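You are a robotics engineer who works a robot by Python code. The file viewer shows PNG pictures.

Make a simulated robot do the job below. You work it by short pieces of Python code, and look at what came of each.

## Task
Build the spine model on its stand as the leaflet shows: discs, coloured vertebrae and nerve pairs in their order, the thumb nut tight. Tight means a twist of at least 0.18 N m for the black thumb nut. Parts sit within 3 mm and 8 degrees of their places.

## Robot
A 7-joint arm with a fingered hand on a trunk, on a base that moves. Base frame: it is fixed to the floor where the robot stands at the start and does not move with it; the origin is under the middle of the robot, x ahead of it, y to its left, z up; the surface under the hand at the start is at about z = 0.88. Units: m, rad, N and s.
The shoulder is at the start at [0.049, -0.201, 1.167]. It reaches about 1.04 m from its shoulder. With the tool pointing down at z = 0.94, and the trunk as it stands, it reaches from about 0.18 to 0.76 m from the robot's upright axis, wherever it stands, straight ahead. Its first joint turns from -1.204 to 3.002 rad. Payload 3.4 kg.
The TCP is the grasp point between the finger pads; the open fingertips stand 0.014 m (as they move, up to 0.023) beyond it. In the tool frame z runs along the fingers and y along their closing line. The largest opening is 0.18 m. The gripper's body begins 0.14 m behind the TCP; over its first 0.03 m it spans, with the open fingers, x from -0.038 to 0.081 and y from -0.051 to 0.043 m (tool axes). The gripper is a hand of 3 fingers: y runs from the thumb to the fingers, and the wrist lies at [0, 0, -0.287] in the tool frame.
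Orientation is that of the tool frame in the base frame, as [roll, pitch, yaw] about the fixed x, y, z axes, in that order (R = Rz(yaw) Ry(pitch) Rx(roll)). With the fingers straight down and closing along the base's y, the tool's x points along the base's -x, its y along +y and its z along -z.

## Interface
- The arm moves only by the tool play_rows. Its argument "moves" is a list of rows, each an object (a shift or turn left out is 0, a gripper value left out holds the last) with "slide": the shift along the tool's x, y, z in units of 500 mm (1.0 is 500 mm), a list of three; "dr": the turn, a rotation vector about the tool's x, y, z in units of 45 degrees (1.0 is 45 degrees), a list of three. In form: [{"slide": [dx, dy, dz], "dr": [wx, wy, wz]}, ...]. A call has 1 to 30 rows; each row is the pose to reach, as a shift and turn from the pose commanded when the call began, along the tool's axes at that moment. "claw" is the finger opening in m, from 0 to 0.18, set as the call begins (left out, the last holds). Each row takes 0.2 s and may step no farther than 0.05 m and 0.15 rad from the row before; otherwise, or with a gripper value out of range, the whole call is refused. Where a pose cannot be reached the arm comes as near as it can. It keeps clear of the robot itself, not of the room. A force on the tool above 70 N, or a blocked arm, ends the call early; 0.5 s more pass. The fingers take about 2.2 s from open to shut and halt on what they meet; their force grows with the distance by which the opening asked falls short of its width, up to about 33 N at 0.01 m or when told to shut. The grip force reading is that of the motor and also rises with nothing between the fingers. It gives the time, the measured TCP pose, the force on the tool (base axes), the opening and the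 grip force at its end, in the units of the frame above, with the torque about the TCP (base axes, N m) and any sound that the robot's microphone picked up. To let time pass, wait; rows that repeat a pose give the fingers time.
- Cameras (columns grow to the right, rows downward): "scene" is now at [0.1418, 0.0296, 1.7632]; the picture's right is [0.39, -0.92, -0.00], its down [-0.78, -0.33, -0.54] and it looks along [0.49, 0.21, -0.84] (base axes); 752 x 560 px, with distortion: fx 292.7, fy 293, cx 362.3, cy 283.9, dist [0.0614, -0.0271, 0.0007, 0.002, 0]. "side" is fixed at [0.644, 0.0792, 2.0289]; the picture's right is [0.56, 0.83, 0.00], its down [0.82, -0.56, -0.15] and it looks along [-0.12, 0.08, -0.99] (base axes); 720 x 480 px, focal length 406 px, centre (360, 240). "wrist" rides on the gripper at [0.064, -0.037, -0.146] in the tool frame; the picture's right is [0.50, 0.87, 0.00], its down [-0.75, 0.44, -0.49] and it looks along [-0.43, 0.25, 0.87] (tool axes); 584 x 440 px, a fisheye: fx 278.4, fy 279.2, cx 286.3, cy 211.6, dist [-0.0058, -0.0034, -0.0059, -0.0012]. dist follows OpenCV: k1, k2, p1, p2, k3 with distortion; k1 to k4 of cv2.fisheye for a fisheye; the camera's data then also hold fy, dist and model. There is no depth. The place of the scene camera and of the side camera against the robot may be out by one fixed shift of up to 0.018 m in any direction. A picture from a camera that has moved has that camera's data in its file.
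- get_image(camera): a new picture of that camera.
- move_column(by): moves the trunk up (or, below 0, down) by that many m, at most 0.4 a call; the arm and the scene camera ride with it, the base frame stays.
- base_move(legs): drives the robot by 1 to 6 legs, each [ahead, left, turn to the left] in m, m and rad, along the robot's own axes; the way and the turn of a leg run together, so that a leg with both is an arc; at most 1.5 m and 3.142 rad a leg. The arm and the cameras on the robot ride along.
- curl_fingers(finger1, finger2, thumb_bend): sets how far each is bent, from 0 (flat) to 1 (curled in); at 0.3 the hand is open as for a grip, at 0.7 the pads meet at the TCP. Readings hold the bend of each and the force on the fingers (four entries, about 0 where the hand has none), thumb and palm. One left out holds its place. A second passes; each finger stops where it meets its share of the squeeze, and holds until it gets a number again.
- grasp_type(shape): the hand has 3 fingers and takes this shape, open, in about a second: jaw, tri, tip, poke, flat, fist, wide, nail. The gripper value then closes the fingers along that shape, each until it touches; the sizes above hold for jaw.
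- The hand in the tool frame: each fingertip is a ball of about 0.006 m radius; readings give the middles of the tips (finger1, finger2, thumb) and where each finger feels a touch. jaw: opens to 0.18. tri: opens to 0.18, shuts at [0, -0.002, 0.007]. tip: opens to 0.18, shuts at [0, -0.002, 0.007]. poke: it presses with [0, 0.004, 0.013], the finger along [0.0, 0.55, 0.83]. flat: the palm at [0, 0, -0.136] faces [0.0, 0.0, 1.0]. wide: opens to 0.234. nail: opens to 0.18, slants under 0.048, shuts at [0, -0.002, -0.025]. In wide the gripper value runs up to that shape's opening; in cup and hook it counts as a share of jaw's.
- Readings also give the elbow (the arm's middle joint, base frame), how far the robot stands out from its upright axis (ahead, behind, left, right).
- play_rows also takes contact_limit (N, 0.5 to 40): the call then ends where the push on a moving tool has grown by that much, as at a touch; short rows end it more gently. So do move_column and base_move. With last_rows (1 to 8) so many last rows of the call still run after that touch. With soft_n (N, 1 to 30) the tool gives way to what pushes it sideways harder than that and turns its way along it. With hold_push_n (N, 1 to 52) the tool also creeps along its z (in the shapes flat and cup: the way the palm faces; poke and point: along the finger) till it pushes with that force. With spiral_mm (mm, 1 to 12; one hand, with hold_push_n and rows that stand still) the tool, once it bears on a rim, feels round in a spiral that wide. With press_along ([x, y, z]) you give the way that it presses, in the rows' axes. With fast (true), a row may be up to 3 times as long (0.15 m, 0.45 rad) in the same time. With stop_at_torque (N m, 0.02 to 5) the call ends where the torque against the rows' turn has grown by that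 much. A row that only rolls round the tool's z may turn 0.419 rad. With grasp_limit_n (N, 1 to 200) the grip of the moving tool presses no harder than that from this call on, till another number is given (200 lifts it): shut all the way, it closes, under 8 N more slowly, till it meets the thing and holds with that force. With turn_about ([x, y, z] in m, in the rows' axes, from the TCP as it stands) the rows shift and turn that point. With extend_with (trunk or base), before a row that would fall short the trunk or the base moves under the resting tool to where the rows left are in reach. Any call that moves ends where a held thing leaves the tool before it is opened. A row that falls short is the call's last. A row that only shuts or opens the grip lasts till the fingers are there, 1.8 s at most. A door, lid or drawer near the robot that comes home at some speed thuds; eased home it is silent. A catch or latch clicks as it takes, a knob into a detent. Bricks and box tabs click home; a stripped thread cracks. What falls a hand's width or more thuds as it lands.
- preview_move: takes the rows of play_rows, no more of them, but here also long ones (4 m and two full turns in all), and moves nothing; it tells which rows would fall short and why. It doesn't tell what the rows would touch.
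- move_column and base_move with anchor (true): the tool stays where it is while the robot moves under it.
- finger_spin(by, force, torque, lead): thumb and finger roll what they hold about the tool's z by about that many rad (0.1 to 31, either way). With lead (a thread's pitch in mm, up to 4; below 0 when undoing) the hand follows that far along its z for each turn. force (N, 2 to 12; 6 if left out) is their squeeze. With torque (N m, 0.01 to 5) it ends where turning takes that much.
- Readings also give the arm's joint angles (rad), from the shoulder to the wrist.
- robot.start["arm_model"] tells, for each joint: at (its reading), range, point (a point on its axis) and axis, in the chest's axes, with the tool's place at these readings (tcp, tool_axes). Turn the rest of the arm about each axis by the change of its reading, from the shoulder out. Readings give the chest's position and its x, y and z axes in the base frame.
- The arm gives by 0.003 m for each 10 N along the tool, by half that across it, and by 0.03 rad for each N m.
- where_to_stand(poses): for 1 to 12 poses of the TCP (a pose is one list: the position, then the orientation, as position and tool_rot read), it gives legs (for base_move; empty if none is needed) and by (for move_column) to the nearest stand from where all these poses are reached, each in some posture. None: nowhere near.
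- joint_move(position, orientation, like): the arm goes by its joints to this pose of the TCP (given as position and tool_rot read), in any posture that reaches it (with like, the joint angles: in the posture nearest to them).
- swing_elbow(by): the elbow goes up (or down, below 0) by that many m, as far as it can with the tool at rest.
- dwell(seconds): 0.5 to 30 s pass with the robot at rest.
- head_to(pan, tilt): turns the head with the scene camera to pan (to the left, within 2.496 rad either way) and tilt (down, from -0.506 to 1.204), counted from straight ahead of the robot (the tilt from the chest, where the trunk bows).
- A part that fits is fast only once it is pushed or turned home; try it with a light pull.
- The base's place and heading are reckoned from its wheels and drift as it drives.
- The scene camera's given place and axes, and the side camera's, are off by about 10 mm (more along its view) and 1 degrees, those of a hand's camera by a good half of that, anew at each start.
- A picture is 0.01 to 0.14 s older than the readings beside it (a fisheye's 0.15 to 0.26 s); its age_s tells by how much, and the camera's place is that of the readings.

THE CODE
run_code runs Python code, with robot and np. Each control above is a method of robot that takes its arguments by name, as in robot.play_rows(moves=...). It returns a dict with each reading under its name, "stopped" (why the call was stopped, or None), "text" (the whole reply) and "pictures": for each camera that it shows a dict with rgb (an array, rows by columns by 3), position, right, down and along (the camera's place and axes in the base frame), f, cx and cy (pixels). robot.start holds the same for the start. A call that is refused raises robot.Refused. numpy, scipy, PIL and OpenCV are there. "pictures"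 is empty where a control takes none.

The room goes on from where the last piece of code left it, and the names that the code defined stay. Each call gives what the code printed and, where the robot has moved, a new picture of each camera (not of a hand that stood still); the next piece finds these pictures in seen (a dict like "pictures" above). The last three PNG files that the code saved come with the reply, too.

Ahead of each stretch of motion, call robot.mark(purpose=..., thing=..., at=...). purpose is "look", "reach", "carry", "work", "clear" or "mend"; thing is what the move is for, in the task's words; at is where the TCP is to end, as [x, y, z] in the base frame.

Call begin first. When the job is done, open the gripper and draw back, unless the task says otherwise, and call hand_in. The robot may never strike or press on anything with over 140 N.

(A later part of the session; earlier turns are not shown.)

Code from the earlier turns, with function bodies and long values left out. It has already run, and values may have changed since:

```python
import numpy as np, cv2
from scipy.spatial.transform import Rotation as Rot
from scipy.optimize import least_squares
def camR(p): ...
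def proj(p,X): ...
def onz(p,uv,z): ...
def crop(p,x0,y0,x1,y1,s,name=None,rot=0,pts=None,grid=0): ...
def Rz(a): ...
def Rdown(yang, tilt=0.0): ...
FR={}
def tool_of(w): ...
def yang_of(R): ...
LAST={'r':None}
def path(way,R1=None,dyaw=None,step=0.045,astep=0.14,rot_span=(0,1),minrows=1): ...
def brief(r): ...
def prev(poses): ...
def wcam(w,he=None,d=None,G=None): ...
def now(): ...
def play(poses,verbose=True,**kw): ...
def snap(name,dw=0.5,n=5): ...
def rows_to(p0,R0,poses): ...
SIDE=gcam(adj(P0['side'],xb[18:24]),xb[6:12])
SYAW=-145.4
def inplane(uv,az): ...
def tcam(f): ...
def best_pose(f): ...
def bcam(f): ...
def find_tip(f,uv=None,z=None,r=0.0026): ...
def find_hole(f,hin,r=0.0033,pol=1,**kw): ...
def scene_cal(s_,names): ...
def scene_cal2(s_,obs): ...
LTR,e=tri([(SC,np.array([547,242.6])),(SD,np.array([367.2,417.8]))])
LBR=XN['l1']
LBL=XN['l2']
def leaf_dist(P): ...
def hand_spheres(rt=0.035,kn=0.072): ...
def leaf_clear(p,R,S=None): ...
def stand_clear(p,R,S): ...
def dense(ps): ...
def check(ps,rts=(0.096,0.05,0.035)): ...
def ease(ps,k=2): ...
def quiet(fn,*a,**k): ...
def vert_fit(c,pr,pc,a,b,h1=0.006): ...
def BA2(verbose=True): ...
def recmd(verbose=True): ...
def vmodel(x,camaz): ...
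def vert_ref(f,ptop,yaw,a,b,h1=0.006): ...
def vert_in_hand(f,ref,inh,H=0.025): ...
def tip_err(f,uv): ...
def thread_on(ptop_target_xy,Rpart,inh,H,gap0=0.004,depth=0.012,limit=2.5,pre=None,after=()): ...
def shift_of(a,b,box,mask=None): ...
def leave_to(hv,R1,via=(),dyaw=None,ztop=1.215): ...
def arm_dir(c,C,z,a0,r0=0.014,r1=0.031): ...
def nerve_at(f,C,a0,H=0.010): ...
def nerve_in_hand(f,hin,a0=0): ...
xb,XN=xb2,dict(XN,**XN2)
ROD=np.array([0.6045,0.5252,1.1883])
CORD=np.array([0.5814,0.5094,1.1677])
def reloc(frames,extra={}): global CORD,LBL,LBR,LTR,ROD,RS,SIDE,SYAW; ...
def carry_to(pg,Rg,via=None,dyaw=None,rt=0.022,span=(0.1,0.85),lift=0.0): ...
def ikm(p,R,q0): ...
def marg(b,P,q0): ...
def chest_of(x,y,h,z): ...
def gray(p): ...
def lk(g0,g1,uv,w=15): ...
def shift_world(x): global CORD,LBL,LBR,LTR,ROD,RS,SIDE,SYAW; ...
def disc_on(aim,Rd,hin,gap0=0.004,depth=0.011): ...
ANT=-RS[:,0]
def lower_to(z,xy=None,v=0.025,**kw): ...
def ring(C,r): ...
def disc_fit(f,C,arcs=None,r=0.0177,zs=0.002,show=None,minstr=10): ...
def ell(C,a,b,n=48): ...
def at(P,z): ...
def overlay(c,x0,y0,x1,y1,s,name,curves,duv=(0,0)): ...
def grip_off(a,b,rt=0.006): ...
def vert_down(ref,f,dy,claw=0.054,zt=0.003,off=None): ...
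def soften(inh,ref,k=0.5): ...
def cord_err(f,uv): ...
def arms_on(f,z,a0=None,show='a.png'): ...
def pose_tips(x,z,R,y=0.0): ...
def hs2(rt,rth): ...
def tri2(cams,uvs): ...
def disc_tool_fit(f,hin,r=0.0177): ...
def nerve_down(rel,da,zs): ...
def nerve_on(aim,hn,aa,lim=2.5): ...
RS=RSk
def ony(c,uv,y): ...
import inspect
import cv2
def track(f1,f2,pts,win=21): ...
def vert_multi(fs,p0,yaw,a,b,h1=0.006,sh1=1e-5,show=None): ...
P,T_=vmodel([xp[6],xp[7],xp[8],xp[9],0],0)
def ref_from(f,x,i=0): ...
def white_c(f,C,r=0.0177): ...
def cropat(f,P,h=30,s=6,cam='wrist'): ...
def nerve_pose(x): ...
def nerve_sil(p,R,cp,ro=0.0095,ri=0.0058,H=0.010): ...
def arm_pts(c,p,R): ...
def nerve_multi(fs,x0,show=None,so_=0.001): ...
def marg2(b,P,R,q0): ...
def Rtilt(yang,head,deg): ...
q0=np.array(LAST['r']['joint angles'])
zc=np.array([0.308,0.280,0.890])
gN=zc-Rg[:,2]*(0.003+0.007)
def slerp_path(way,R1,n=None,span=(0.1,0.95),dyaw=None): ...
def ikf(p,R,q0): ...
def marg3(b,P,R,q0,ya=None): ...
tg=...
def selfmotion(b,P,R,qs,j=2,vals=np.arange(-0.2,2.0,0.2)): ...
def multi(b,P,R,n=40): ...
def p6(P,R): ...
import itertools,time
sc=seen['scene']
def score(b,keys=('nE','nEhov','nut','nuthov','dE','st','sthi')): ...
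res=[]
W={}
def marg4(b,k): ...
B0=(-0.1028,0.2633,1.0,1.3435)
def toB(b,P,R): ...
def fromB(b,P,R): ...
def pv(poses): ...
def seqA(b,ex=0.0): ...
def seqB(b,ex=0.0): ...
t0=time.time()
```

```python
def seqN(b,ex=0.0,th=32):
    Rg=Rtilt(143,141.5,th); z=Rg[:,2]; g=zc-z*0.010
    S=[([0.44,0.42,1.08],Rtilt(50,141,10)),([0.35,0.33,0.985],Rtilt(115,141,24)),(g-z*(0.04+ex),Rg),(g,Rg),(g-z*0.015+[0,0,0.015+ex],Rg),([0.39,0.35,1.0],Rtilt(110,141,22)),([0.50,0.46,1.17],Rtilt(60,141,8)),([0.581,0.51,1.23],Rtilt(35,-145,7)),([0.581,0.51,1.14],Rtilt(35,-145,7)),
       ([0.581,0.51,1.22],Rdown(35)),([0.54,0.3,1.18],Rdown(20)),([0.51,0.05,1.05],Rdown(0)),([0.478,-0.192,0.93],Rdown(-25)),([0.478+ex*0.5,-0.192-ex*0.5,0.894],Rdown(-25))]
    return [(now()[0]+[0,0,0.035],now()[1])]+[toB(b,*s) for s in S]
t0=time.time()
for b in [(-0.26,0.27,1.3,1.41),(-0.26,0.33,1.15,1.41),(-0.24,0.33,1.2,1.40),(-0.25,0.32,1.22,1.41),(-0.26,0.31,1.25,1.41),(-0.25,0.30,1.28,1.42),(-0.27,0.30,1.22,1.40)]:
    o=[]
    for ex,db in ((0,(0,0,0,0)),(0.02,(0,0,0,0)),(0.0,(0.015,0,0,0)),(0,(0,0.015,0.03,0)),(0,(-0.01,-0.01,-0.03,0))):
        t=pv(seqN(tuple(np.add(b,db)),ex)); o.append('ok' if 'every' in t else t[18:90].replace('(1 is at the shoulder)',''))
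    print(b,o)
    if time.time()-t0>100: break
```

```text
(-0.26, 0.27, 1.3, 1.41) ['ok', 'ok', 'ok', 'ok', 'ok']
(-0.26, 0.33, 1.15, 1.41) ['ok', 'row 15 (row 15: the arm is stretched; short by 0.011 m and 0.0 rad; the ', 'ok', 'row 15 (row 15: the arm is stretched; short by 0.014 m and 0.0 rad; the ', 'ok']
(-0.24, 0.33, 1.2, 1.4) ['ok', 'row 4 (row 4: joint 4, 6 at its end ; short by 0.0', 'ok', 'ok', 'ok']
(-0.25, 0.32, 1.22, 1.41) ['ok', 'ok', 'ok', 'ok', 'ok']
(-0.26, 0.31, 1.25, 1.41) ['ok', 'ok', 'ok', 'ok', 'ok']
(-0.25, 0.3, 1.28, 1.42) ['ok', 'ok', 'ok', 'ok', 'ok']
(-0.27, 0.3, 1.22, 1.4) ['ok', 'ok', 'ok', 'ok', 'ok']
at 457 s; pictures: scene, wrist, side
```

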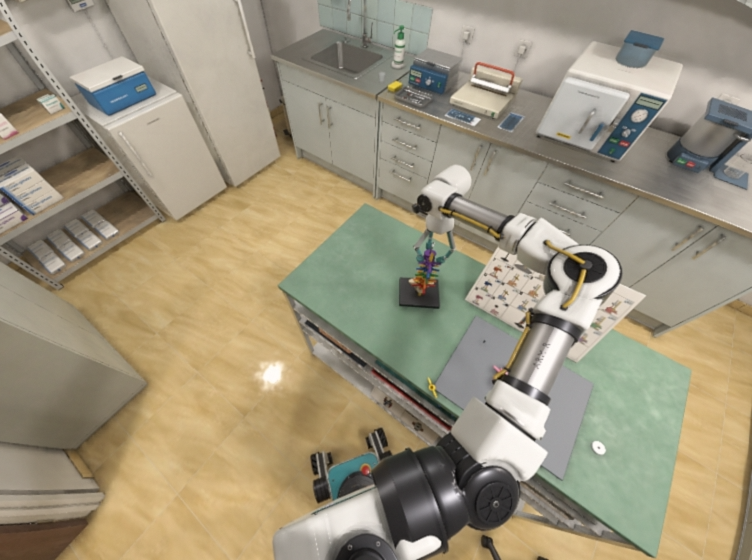

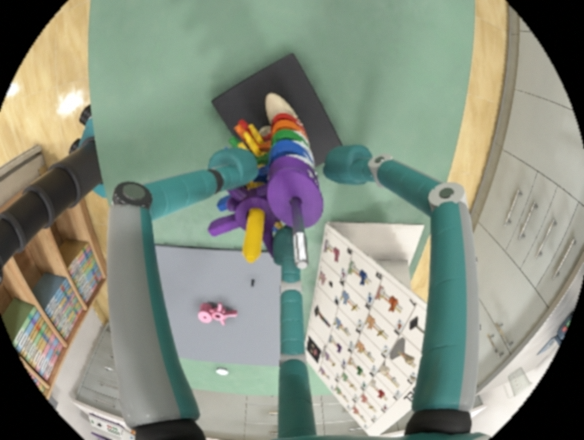

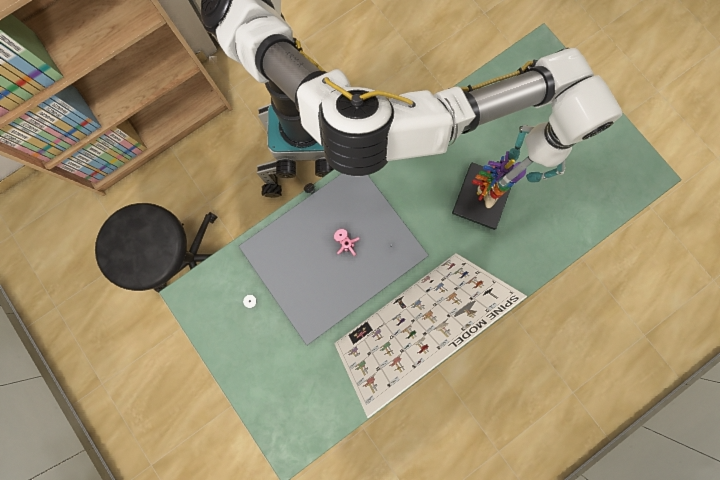

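```python
b=(-0.25,0.31,1.26,1.41)
robot.mark(purpose='clear',thing='purple vertebra',at=[float(now()[0][0]),float(now()[0][1]),float(now()[0][2]+0.066)])
r=robot.move_column(by=0.066); LAST['r']=r; brief(r); recmd()
p0,R0=now(); mid=np.array([0.455,0.425,1.13]); Rm=Rtilt(40,141,6)
ps=ease(path([[p0[0],p0[1],1.228],[p0[0]-0.06,p0[1]-0.035,1.22],mid],Rm,dyaw=65,rot_span=(0.12,1),step=0.047))
t=prev(ps); print(len(ps),t.split('\n')[0]); check(ps,(0.03,)); print(LAST['r']['chest position'])
```

```text
t 459.0 stop: None | p [0.6005 0.5253 1.1925] yang -24.6 z [ 0.0053 -0.009  -0.9999] F [0.3, -1.0, -0.3] M [-0.03, 0.01, -0.03] gap 0.0484 ff 0.0 [0.0, 0.1, 0.1, 0.0, 0.0, 0.0] q [-0.827, 2.33, 0.588, 1.487, 2.098, -1.272, 1.777]
   cmd now [0.6013 0.5255 1.1941] moved by [-0.1787  0.0897 66.2025] [-0.0687 -0.2024  0.1731] fit 0.96
12 every row is in reach
 r 0.03 stand 0.021 leaf 0.2533
[-0.0952, 0.2614, 1.4063]
at 459 s; pictures: scene, wrist, side
```

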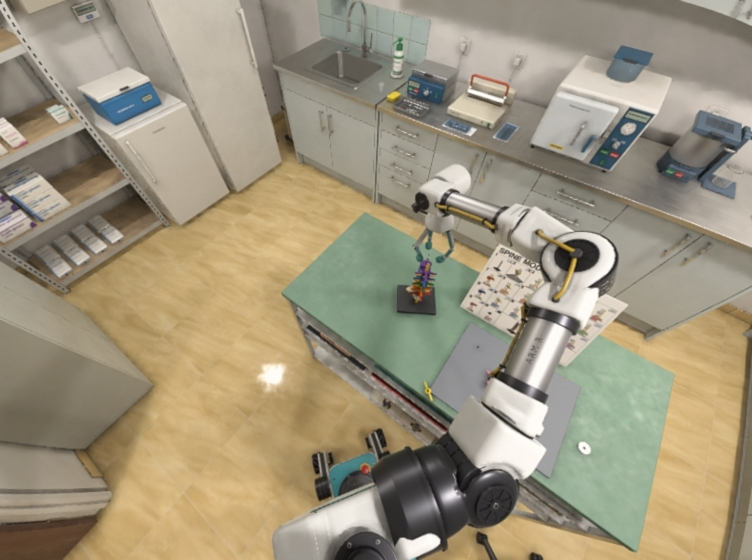

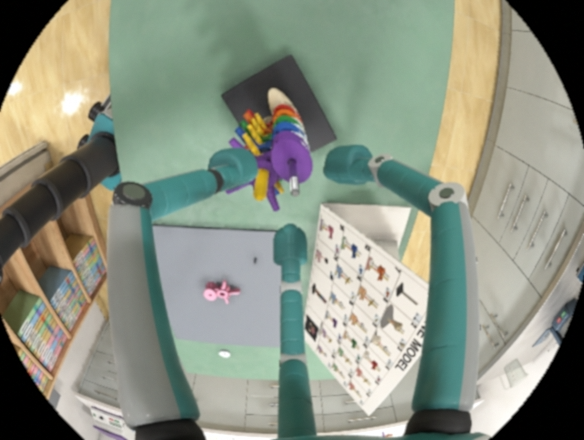

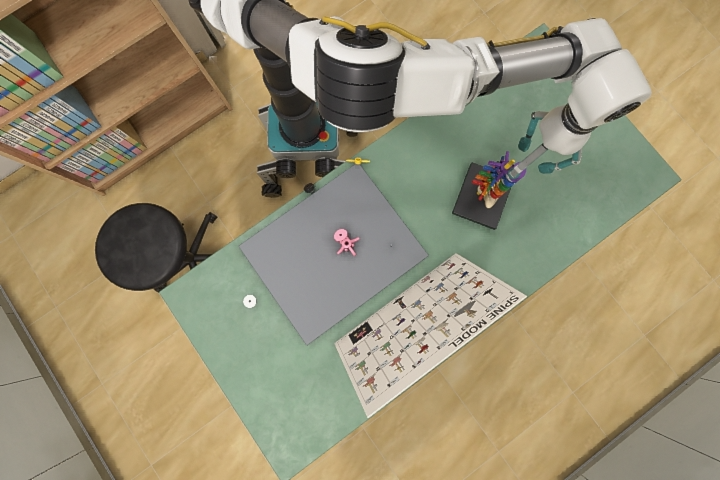

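```python
robot.mark(purpose='reach',thing='nerve pair',at=[float(v) for v in gN])
r=play(ps,claw=0.036)
c=snap('w134',0)
bx=np.array(LAST['r']['robot x, y, heading']); d=np.array(b[:2])-bx[:2]; dh=b[2]-bx[2]
v=Rz(-(bx[2]+dh/2))[:2,:2]@d/np.sinc(dh/2/np.pi); print(v,dh)
r=robot.base_move(legs=[[float(v[0]),float(v[1]),float(dh)]],anchor=True); LAST['r']=r; brief(r); recmd()
print(r['robot x, y, heading'],r['chest position'])
c=snap('w135',0)
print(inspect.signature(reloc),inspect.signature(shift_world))
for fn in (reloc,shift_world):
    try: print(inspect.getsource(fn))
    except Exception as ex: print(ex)
```

```text
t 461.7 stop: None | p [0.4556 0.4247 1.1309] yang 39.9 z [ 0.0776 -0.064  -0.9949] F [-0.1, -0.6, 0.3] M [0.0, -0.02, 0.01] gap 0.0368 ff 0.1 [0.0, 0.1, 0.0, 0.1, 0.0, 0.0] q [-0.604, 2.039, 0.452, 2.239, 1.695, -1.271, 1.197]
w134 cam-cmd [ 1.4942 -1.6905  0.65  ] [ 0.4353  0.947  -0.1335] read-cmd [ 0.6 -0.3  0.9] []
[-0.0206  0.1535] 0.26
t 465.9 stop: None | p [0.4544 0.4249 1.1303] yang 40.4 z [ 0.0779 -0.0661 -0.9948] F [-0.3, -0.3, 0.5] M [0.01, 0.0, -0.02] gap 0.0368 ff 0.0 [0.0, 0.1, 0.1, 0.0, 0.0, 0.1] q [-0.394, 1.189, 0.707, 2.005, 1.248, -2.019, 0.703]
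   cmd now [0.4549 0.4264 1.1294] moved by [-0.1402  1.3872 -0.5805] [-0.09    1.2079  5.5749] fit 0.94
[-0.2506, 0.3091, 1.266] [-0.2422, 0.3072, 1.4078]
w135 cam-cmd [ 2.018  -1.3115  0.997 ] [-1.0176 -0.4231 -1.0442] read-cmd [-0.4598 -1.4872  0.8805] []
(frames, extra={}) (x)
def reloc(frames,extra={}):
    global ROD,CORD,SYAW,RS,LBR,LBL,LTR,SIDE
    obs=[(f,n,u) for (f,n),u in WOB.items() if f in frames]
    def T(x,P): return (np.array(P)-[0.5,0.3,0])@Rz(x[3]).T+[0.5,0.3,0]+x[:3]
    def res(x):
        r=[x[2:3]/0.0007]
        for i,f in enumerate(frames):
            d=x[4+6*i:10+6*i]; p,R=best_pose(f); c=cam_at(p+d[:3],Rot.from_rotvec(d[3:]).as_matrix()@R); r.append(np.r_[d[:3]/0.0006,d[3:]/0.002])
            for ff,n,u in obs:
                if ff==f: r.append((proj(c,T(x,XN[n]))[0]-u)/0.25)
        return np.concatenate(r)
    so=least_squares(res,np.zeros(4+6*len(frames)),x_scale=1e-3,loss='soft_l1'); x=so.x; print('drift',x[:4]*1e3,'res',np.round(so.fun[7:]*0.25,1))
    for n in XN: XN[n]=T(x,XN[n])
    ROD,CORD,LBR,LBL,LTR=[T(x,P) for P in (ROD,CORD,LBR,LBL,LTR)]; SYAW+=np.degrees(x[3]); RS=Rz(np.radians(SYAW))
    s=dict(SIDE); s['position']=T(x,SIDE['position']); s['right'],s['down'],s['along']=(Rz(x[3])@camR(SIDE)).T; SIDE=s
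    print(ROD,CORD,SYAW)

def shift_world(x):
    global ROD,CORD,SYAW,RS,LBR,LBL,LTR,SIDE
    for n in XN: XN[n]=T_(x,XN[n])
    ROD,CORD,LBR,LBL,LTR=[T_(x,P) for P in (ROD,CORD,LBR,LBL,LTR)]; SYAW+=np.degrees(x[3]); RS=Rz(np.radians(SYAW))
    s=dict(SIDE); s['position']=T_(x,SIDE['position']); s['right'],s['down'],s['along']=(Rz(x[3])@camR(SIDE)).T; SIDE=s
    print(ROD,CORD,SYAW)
at 466 s; pictures: scene, wrist, side
```

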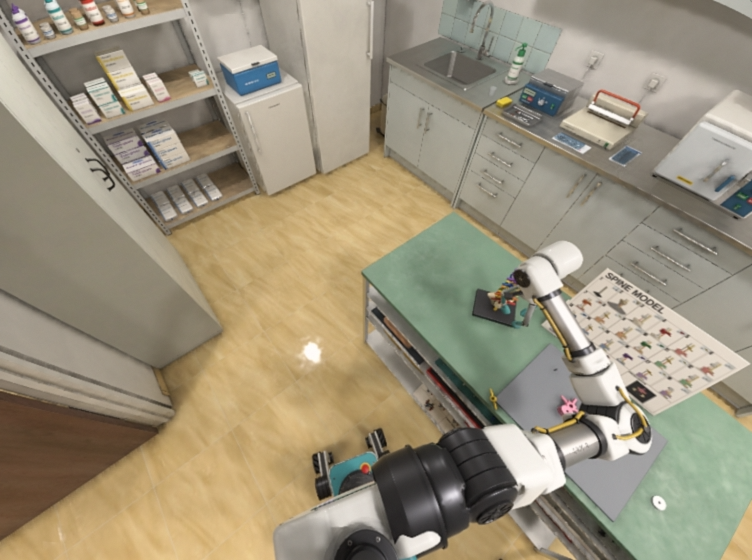

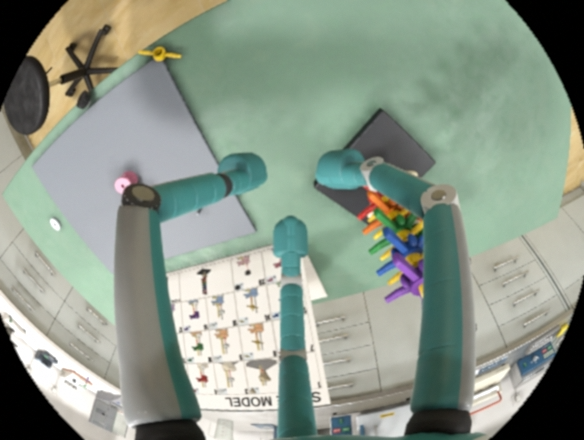

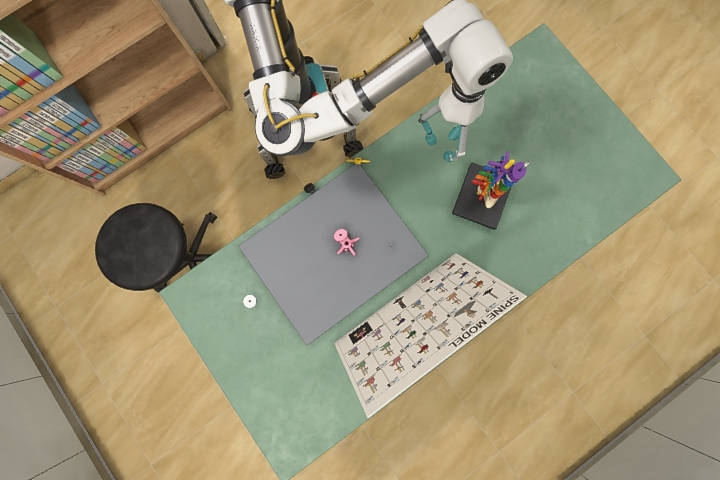

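```python
c1=wcam(FR['w134']['pics']['wrist']); c2=wcam(FR['w135']['pics']['wrist'])
g1=cv2.cvtColor(c1['rgb'].astype('uint8'),cv2.COLOR_RGB2GRAY); g2=cv2.cvtColor(c2['rgb'].astype('uint8'),cv2.COLOR_RGB2GRAY)
names=['nE','c1','c2','c3','c4','m1','l1','l2','dE','pk_r']
P3=[XN[k] for k in names]+[np.array([0.57,0.12,0.89]),np.array([0.56,0.215,0.89]),np.array([0.65,0.28,0.8875])]
U1=np.array([proj(c1,P)[0] for P in P3],np.float32); U2g=np.array([proj(c2,P)[0] for P in P3],np.float32)
U2,st,er=cv2.calcOpticalFlowPyrLK(g1,g2,U1,U2g.copy(),winSize=(15,15),maxLevel=2,flags=cv2.OPTFLOW_USE_INITIAL_FLOW)
D=[]
for k,P,u1,u2,s_,e_ in zip(names+['a','b','c'],P3,U1,U2,st.ravel(),er.ravel()):
    d=onz(c2,u2,P[2])-P; D.append(d); print(k,np.round(u1),np.round(u2-u1,1),np.round(d[:2]*1e3,1),s_,round(float(e_),1))
print([ (k,type(v)) for k,v in (('T_',T_),)])
```

```text
nE [161.  51.] [ 0.4 -0.6] [0.6 1.8] 1 29.8
c1 [372. 223.] [-2.7  1.4] [ 1.3 -2.7] 1 30.4
c2 [316. 184.] [-0.2  0.4] [1.  1.5] 1 15.2
c3 [385. 108.] [-0.4  3.4] [ 4.5 -0.3] 1 3.3
c4 [437. 159.] [-1.5  4. ] [ 5.7 -1.4] 1 4.8
m1 [113. 274.] [ -1.6 -10. ] [-27.3  27. ] 1 10.4
l1 [138. 280.] [ -3.  -15.1] [-43.7  33.4] 0 0.0
l2 [300. 236.] [ 73.8 216. ] [5683.2 -308.6] 0 0.0
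dE [ 55. 224.] [-2.1 -3.3] [-6.6  1.2] 1 5.3
pk_r [124. 185.] [ 0.1 -0.5] [1.2 2.1] 1 16.4
a [161. 224.] [-0.2 -0.1] [1.7 1.4] 1 3.2
b [198. 206.] [-1.9 -0.2] [-0.1 -1.4] 1 4.7
c [253. 234.] [-2.3  0.3] [ 0.4 -2. ] 1 9.9
[('T_', <class 'numpy.ndarray'>)]
at 466 s; pictures: none, as the robot has not moved
```

```python
def TT(x,P): return (np.array(P)-[0.5,0.3,0])@Rz(x[3]).T+[0.5,0.3,0]+x[:3]
def shift_world(x):
    global ROD,CORD,SYAW,RS,LBR,LBL,LTR,SIDE,ANT
    for n in XN: XN[n]=TT(x,XN[n])
    ROD,CORD,LBR,LBL,LTR=[TT(x,P) for P in (ROD,CORD,LBR,LBL,LTR)]; SYAW+=np.degrees(x[3]); RS=Rz(np.radians(SYAW)); ANT=-RS[:,0]
    s=dict(SIDE); s['position']=TT(x,SIDE['position']); s['right'],s['down'],s['along']=(Rz(x[3])@camR(SIDE)).T; SIDE=s
    print(ROD,CORD,SYAW)
# more points: mat corner near the stand, purple's processes
extra=[((256,233),0.8875),((165,63),0.8875),((35,168),0.8875),((381,110),0.895),((435,160),0.895),((391,294),1.115),((199,210),0.895),((55,224),0.888),((160,54),0.89)]
obs=[]
for uv,z in extra:
    u2=np.array([uv],np.float32); u1,st,er=cv2.calcOpticalFlowPyrLK(g2,g1,u2,None,winSize=(13,13),maxLevel=2)
    P1=onz(c1,u1[0],z); P2=onz(c2,u2[0],z); print(uv,np.round(P1,3),np.round((P2-P1)[:2]*1e3,1),round(float(er[0,0]),1)); obs.append((P1,u2[0]))
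so=least_squares(lambda x:np.concatenate([proj(c2,TT(np.r_[x[:2],0,x[2]],P))[0]-u for P,u in obs]),np.zeros(3),loss='soft_l1',f_scale=0.4,x_scale=1e-3); print(so.x*1e3,np.round(so.fun,1))
xd=np.r_[so.x[:2],0,so.x[2]]
```

```text
(256, 233) [0.652 0.291 0.888] [-1.7 -2.7] 11.9
(165, 63) [0.327 0.278 0.888] [-0.5  2.3] 26.6
(35, 168) [ 0.345 -0.139  0.888] [-9.7 13.5] 4.2
(381, 110) [0.493 0.543 0.895] [ 4.6 -0. ] 4.0
(435, 160) [0.595 0.619 0.895] [ 5.5 -1.6] 5.4
(391, 294) [0.592 0.478 1.115] [ 4.1 -1.1] 15.7
(199, 210) [0.567 0.218 0.895] [-0.5 -1.1] 4.9
(55, 224) [ 0.482 -0.192  0.888] [-6.4  1.4] 5.6
(160, 54) [0.31  0.279 0.89 ] [0.7 1.8] 24.6
[  0.6234  -0.125  -15.3928] [ 0.6  0.8  0.4  0.4 -1.1  3.1 -0.1 -0.2 -0.  -0.  -0.5 -0.3 -0.1 -0.1 -0.3 -0.1  0.4 -0.5]
at 466 s; pictures: none, as the robot has not moved
```

```python
shift_world(xd)
def rewcam(f):
    c=dict(wcam(FR[f]['pics']['wrist'])); return c
zc=TT(xd,[0.308,0.280,0.890]); print(zc)
xn2=nerve_multi(['w135'],np.r_[zc,np.radians([53.4,-40,2])],'a.png',1e-6)
c=wcam(FR['w135']['pics']['wrist']); print('on z=0.890:',onz(c,proj(c,xn2[:3])[0],0.890))
for th in (33,30):
  Rg=Rtilt(143,141,th); z=Rg[:,2]; gN=zc-z*0.010; hv=gN-z*0.04
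  for via in ([[0.37,0.345,1.0]],[[0.39,0.34,0.985]],[[0.40,0.32,0.975]]):
    ps=ease(path(via+[hv],Rg,dyaw=103,rot_span=(0.0,0.97),step=0.04,astep=0.14)); 
    print(th,via,len(ps),prev(ps+[(gN-z*0.02,Rg),(gN,Rg)]).split('\n')[0][:200])
```

```text
[0.6069 0.523  1.1879] [0.5835 0.5076 1.1673] -146.37538423736825
[0.3083 0.2828 0.89  ]
centre [0.3098 0.2803 0.8924] arms 55.1 roll -30.5 pitch -1.4 axis [-0.4276  0.2732  0.8617] offs [ 0.  0. -0.] cost 8
on z=0.890: [0.3094 0.2792 0.89  ]
33 [[0.37, 0.345, 1.0]] 17 every row is in reach
33 [[0.39, 0.34, 0.985]] 17 every row is in reach
33 [[0.4, 0.32, 0.975]] 17 every row is in reach
30 [[0.37, 0.345, 1.0]] 17 every row is in reach
30 [[0.39, 0.34, 0.985]] 17 every row is in reach
30 [[0.4, 0.32, 0.975]] 17 every row is in reach
at 466 s; pictures: scene, wrist, side, a.png
```

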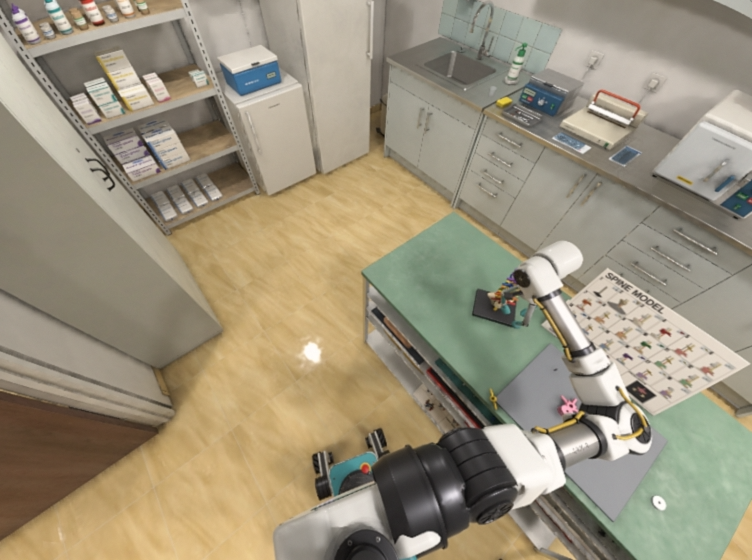

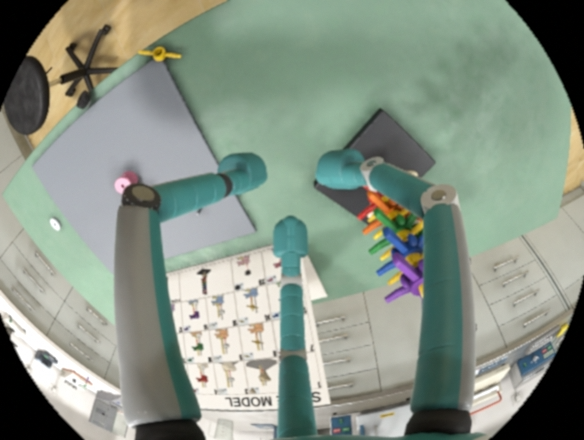

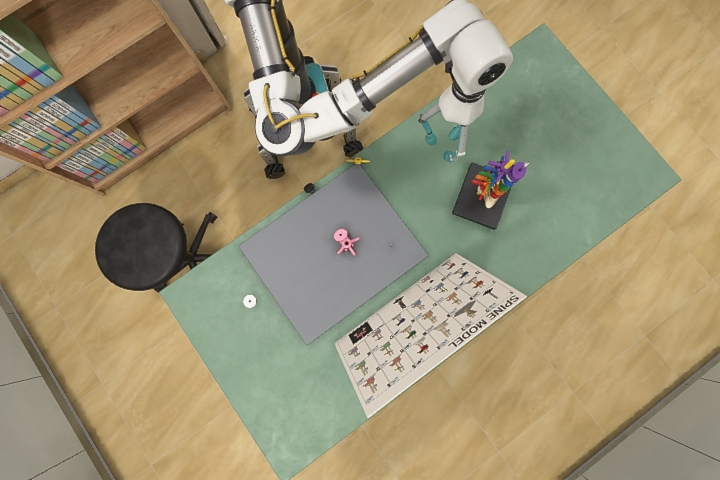

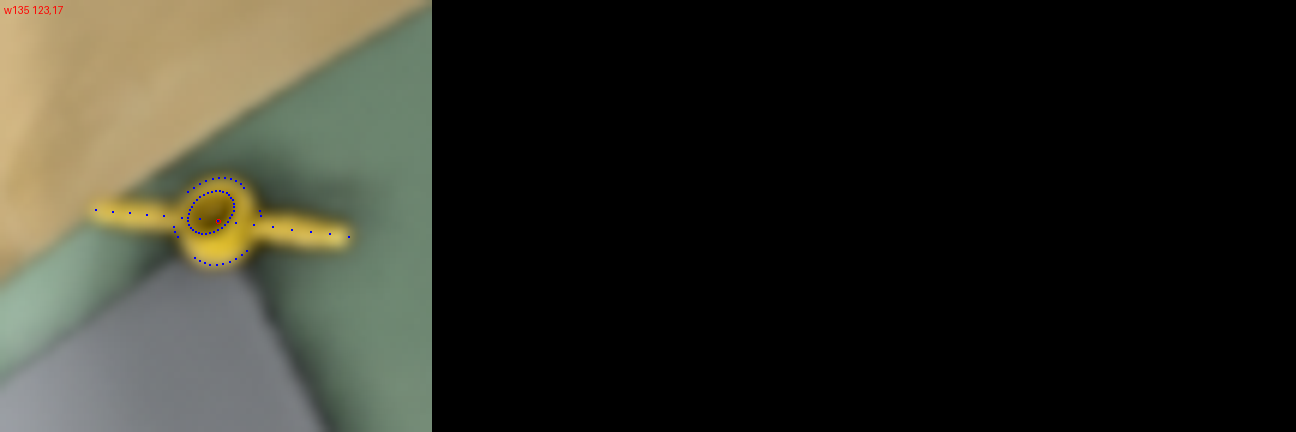

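```python
zc=np.array([0.309,0.281,0.890]); Rg=Rtilt(143.5,142,33); z=Rg[:,2]; gN=zc-z*0.010; hv=gN-z*0.036
ps=ease(path([[0.375,0.34,0.99],hv-z*0.012+[0.006,0,0.006],hv],Rg,dyaw=103,rot_span=(0.0,0.93),step=0.04,astep=0.14))
t=prev(ps+[(gN-z*0.02,Rg),(gN,Rg)]); print(len(ps),t.split('\n')[0]); assert 'every row' in t
r=play(ps); print(r['elbow'])
c=snap('w136')
xn3=nerve_multi(['w136'],np.r_[zc,np.radians([53.4,-40,2])],None,1e-6)
xn4=nerve_multi(['w136','w135'],xn3,'a.png',0.001)
```

```text
18 every row is in reach
t 470.5 stop: None | p [0.2883 0.2965 0.9288] yang 143.7 z [ 0.4272 -0.3349 -0.8399] F [-0.4, 0.2, -1.3] M [-0.01, 0.01, 0.03] gap 0.0368 ff 0.0 [0.0, 0.0, 0.0, 0.0, 0.0, 0.0] q [-0.923, 1.152, 0.042, 2.459, 0.438, -1.805, -0.408]
[0.2492, 0.0605, 1.2891]
w136 cam-cmd [-1.0117  0.7302  0.7816] [ 3.1775  2.2478 -0.4535] read-cmd [-0.8577  0.3756  0.3212] ['mean force: [0.12, 0.08, -0.01]']
centre [0.3101 0.2789 0.8846] arms 53.0 roll -40.7 pitch 7.4 axis [-0.4619  0.4707  0.7517] offs [-0.  0.  0.] cost 14
centre [0.3092 0.2781 0.886 ] arms 53.7 roll -39.4 pitch 6.5 axis [-0.4606  0.4462  0.7673] offs [ 0.5  0.8 -0.6 -0.5 -0.8  0.6] cost 31
at 471 s; pictures: scene, wrist, side, a.png
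```

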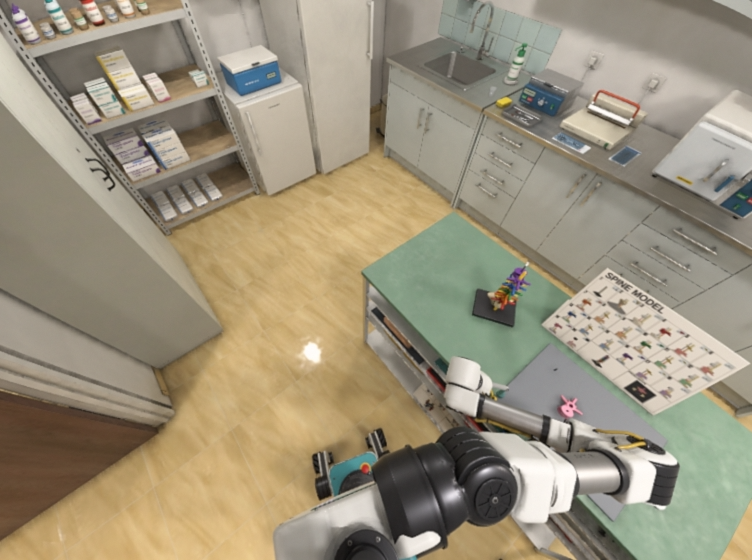

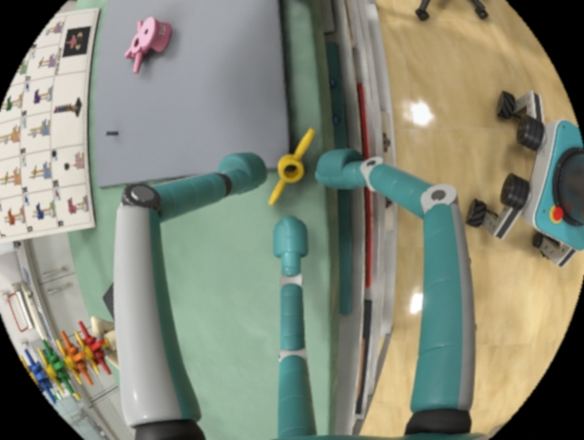

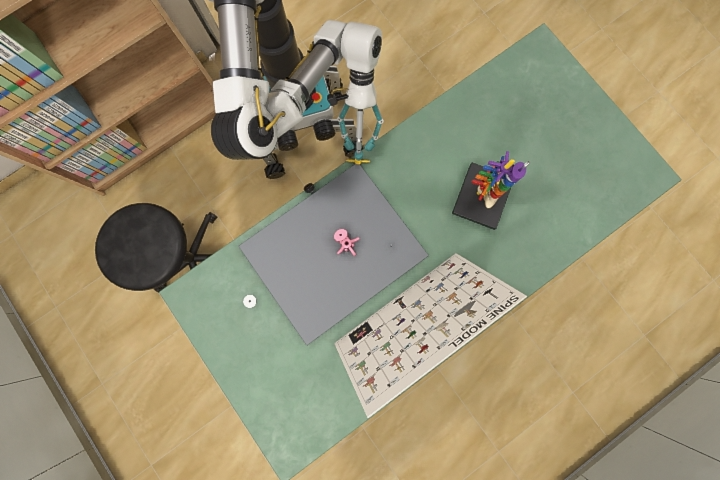

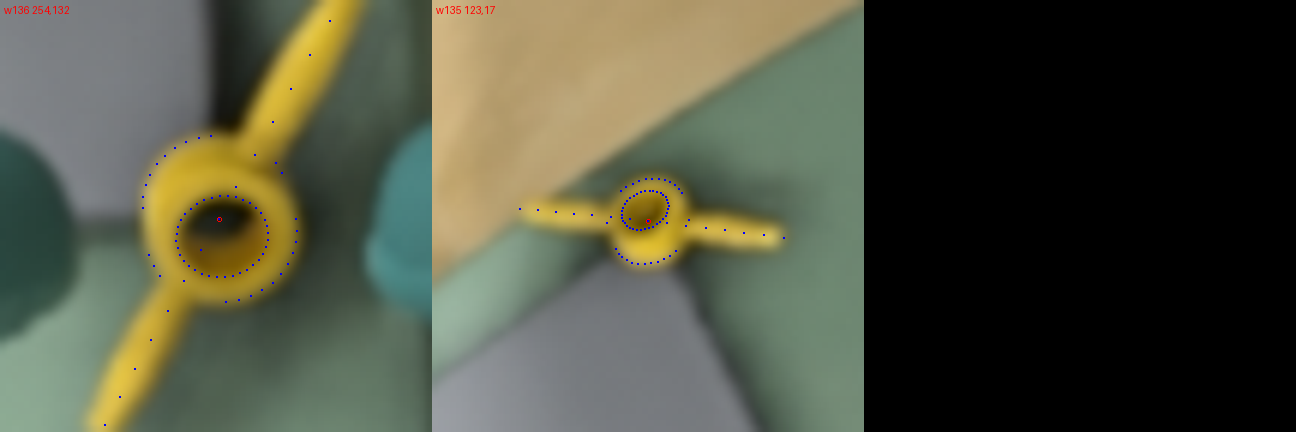

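```python
def nerve_sil(p,R,cp,ro=0.0093,ri=0.00565,H=0.0098):
    v=R.T@(cp-p); s=np.sign(v[2]); P=[];T=[]
    for a in np.radians(np.arange(0,360,10)):
        d=np.array([np.cos(a),np.sin(a),0]); t=np.array([-d[1],d[0],0]); facing=d@v[:3]>ro
        P.append(d*ri+[0,0,s*H/2]);T.append(t)
        if abs(d[0])>0.9: continue
        P.append(d*ro-[0,0,s*H/2] if facing else d*ro+[0,0,s*H/2]); T.append(t)
    return p+np.array(P)@R.T,np.array(T)@R.T
xn5=nerve_multi(['w136','w44','w47','w52','w135'],np.r_[0.309,0.279,0.888,np.radians([53.5,-40,4])],'a.png',0.006)
pt,Rt=tool_of(FR['w136']['pics']['wrist']); c=wcam(FR['w136']['pics']['wrist'])
pc=xn5[:3]+xn5[6:9]; print(pc,Rt.T@(pc-pt)*1e3)
for zz in (0.886,0.888,0.890):
    P=onz(c,proj(c,pc)[0],zz); print(zz,P,Rt.T@(P-pt)*1e3)
print('ring axis in tool',Rt.T@nerve_pose(xn5)[1][:,2],'arms in tool',Rt.T@nerve_pose(xn5)[1][:,0])
# the same fit on a nerve that lay flat on the table, as a check of the depth
for f in ('w112','w113'):
    xx=nerve_multi([f],np.r_[0.5606,-0.1985,0.885,np.radians([yang_of(FR[f]['cmd'][1])+90,0,0])],None,1e-6)
```

```text
centre [0.3098 0.2793 0.8905] arms 54.4 roll -40.8 pitch 3.0 axis [-0.5081  0.4121  0.7563] offs [-0.8 -0.3 -3.1 -1.3  0.5 -1.2 -1.7  0.3 -1.9  5.5 -4.7 12.5  0.7  3.   6.7] cost 73
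[0.309  0.2791 0.8874] [ 1.5182 -0.3475 50.1497]
0.886 [0.3097 0.2791 0.886 ] [ 1.0554 -0.0396 51.6188]
0.888 [0.3087 0.2791 0.888 ] [ 1.7128 -0.477  49.5317]
0.89 [0.3077 0.279  0.89  ] [ 2.3703 -0.9145 47.4446]
ring axis in tool [-0.0162  0.14   -0.99  ] arms in tool [-0.999   0.0382  0.0217]
centre [ 0.5603 -0.2005  0.8808] arms 6.6 roll 1.5 pitch 1.8 axis [ 0.034  -0.022   0.9992] offs [-0. -0. -0.] cost 8
centre [ 0.5613 -0.1996  0.8836] arms 8.0 roll 0.8 pitch -1.7 axis [-0.027  -0.0182  0.9995] offs [-0.  0. -0.] cost 9
at 471 s; pictures: a.png
```

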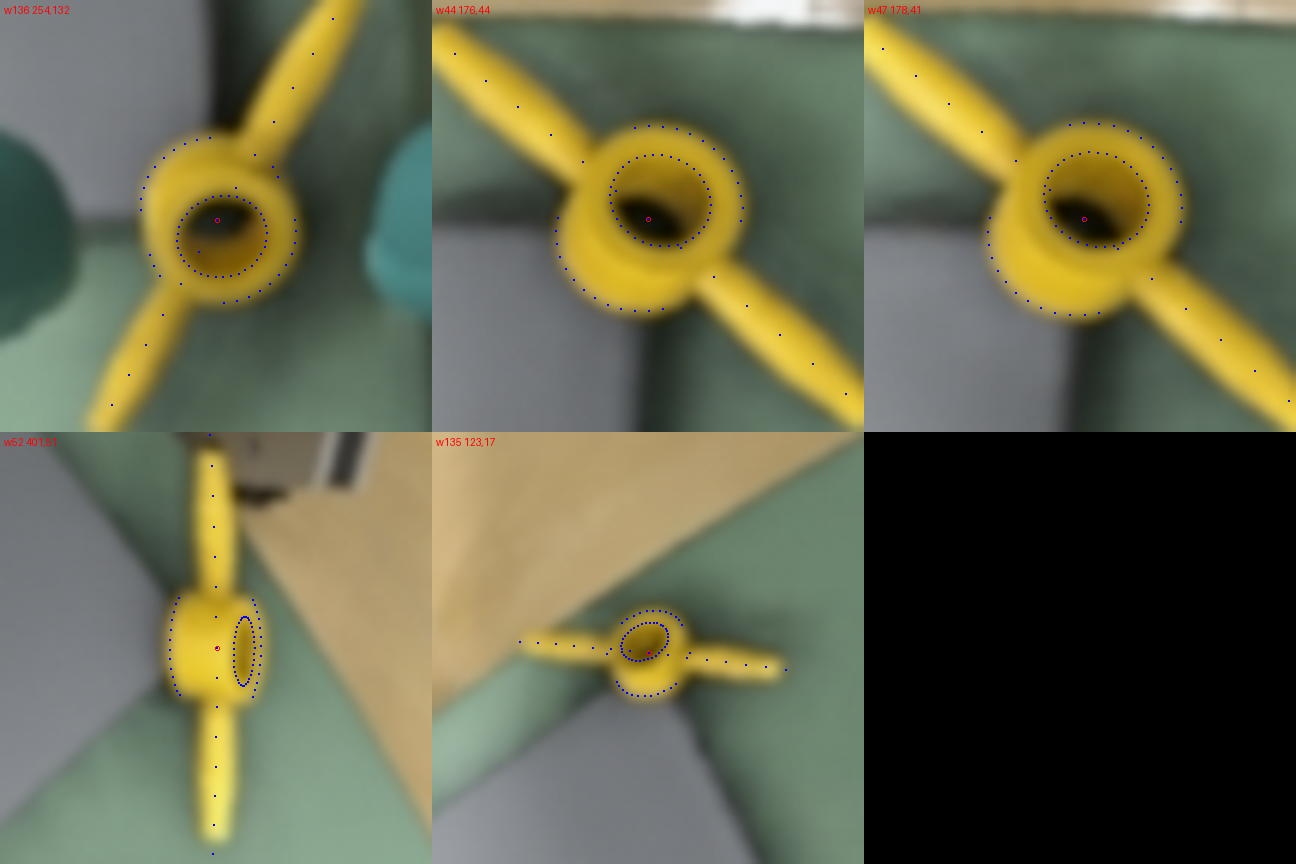

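```python
p0,R0=now(); R1=R0@Rot.from_rotvec([0,0,np.radians(-1.6)]).as_matrix()
d=R0@np.array([0.002,-0.0008,0.0]); z=R0[:,2]
ps=[(p0+d*0.7+z*0.007,R1),(p0+d+z*0.016,R1),(p0+d+z*0.023,R1),(p0+d+z*0.026,R1)]
assert 'every row' in prev(ps)
r=play(ps,claw=0.033)
c=snap('w137',0)
xn6=nerve_multi(['w137'],np.r_[0.308,0.279,0.889,xn5[3:6]],'a.png',1e-6)
pt,Rt=tool_of(FR['w137']['pics']['wrist'])
for zz in (0.888,0.890):
    P=onz(c,proj(c,xn6[:3])[0],zz); print(zz,P,Rt.T@(P-pt)*1e3)
print('ring axis in tool',Rt.T@nerve_pose(xn6)[1][:,2],'arms in tool',Rt.T@nerve_pose(xn6)[1][:,0])
```

```text
t 472.4 stop: None | p [0.3006 0.2867 0.9086] yang 145.9 z [ 0.4254 -0.3353 -0.8406] F [-0.5, 0.7, 0.8] M [-0.01, 0.02, 0.0] gap 0.0327 ff 0.0 [0.0, 0.1, 0.0, 0.1, 0.0, 0.0] q [-0.956, 1.147, 0.038, 2.4, 0.408, -1.731, -0.456]
w137 cam-cmd [ 0.1719 -0.1852  1.6813] [-0.946   5.0238  2.6796] read-cmd [0.8385 0.9927 1.3625] []
centre [0.3081 0.2778 0.89  ] arms 53.0 roll -39.7 pitch 5.5 axis [-0.4659  0.4433  0.7658] offs [-0. -0.  0.] cost 17
0.888 [0.309 0.278 0.888] [ 0.1998  1.4524 23.9619]
0.89 [0.3081 0.2778 0.89  ] [ 0.9486  0.9434 21.9393]
ring axis in tool [-0.0678  0.1193 -0.9905] arms in tool [-0.9976  0.0076  0.0692]
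at 472 s; pictures: scene, wrist, side, a.png
```

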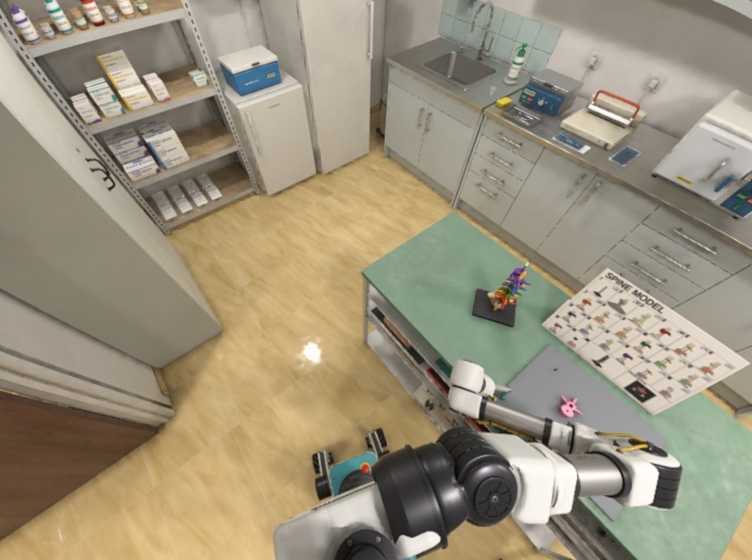

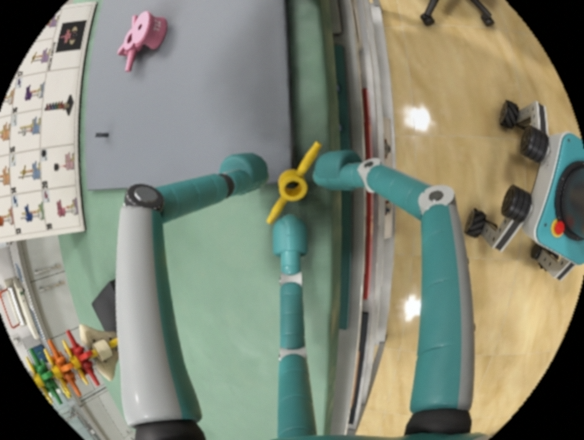

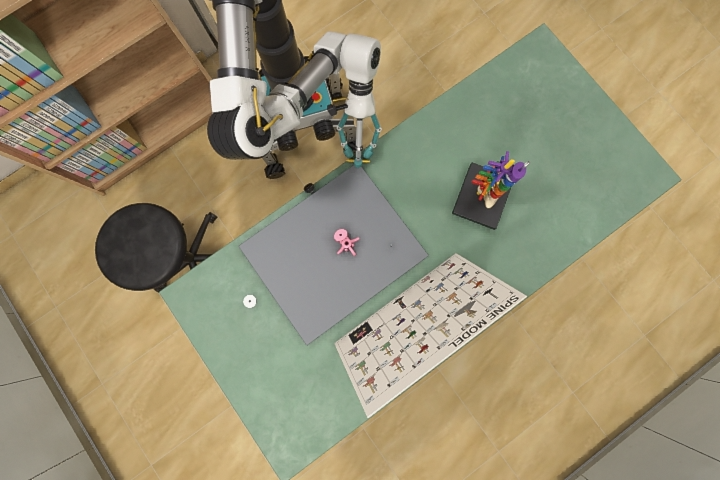

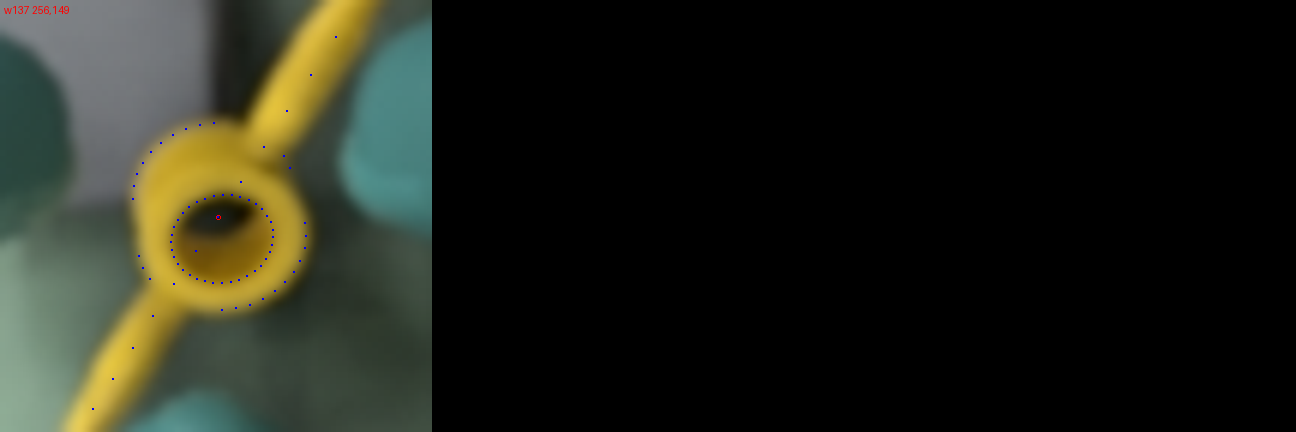

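```python
p0,R0=now(); d=R0@np.array([0.0005,0.0009,0.0]); z=R0[:,2]
ps=[(p0+d+z*s,R0) for s in np.cumsum([0.002,0.003,0.0025,0.0015,0.0012,0.0012,0.0012,0.001])]
r=play(ps,claw=0.029,contact_limit=2.5)
c=snap('w138',0)
xn7=nerve_multi(['w138'],xn6,None,1e-6)
pt,Rt=tool_of(FR['w138']['pics']['wrist'])
P=onz(c,proj(c,xn7[:3])[0],0.8897); print(P,Rt.T@(P-pt)*1e3,'fit',Rt.T@(xn7[:3]-pt)*1e3)
im=crop(c,225,135,360,260,7,'a.png')
```

```text
t 474.4 stop: stopped in row 8: the force on the tool changed by as much as was asked; the commanded pose now lies on the row's line, as far along as the tool got | p [0.3031 0.2826 0.8994] yang 145.8 z [ 0.4264 -0.3339 -0.8406] F [0.2, 0.2, 1.7] M [0.02, 0.03, 0.01] gap 0.0293 ff 0.1 [0.0, 1.9, 0.0, 0.0, 0.0, 0.1] q [-0.962, 1.141, 0.028, 2.374, 0.394, -1.703, -0.461]
   > touch: [-, [-0.0156, 0.0116, 0.0135], -]
   > stopped in row 8: the force on the tool changed by as much as was asked; the commanded pose now lies on the row's line, as far along as the tool got
   cmd now [0.3033 0.2826 0.8986] moved by [-1.3501  1.4114  3.2751] [-0.1049  0.1279 -0.015 ] fit 0.91
w138 cam-cmd [ 0.8111 -1.1938  0.7671] [0.0714 4.0653 3.0772] read-cmd [-0.2349  0.0232  0.768 ] []
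centre [0.3085 0.2775 0.8903] arms 53.9 roll -40.0 pitch 6.8 axis [-0.4663  0.4523  0.7603] offs [-0.  0.  0.] cost 22
[0.3087 0.2776 0.8897] [ 0.1763  0.2617 11.3785] fit [ 0.4014  0.1129 10.8148]
at 474 s; pictures: scene, wrist, side, a.png
```

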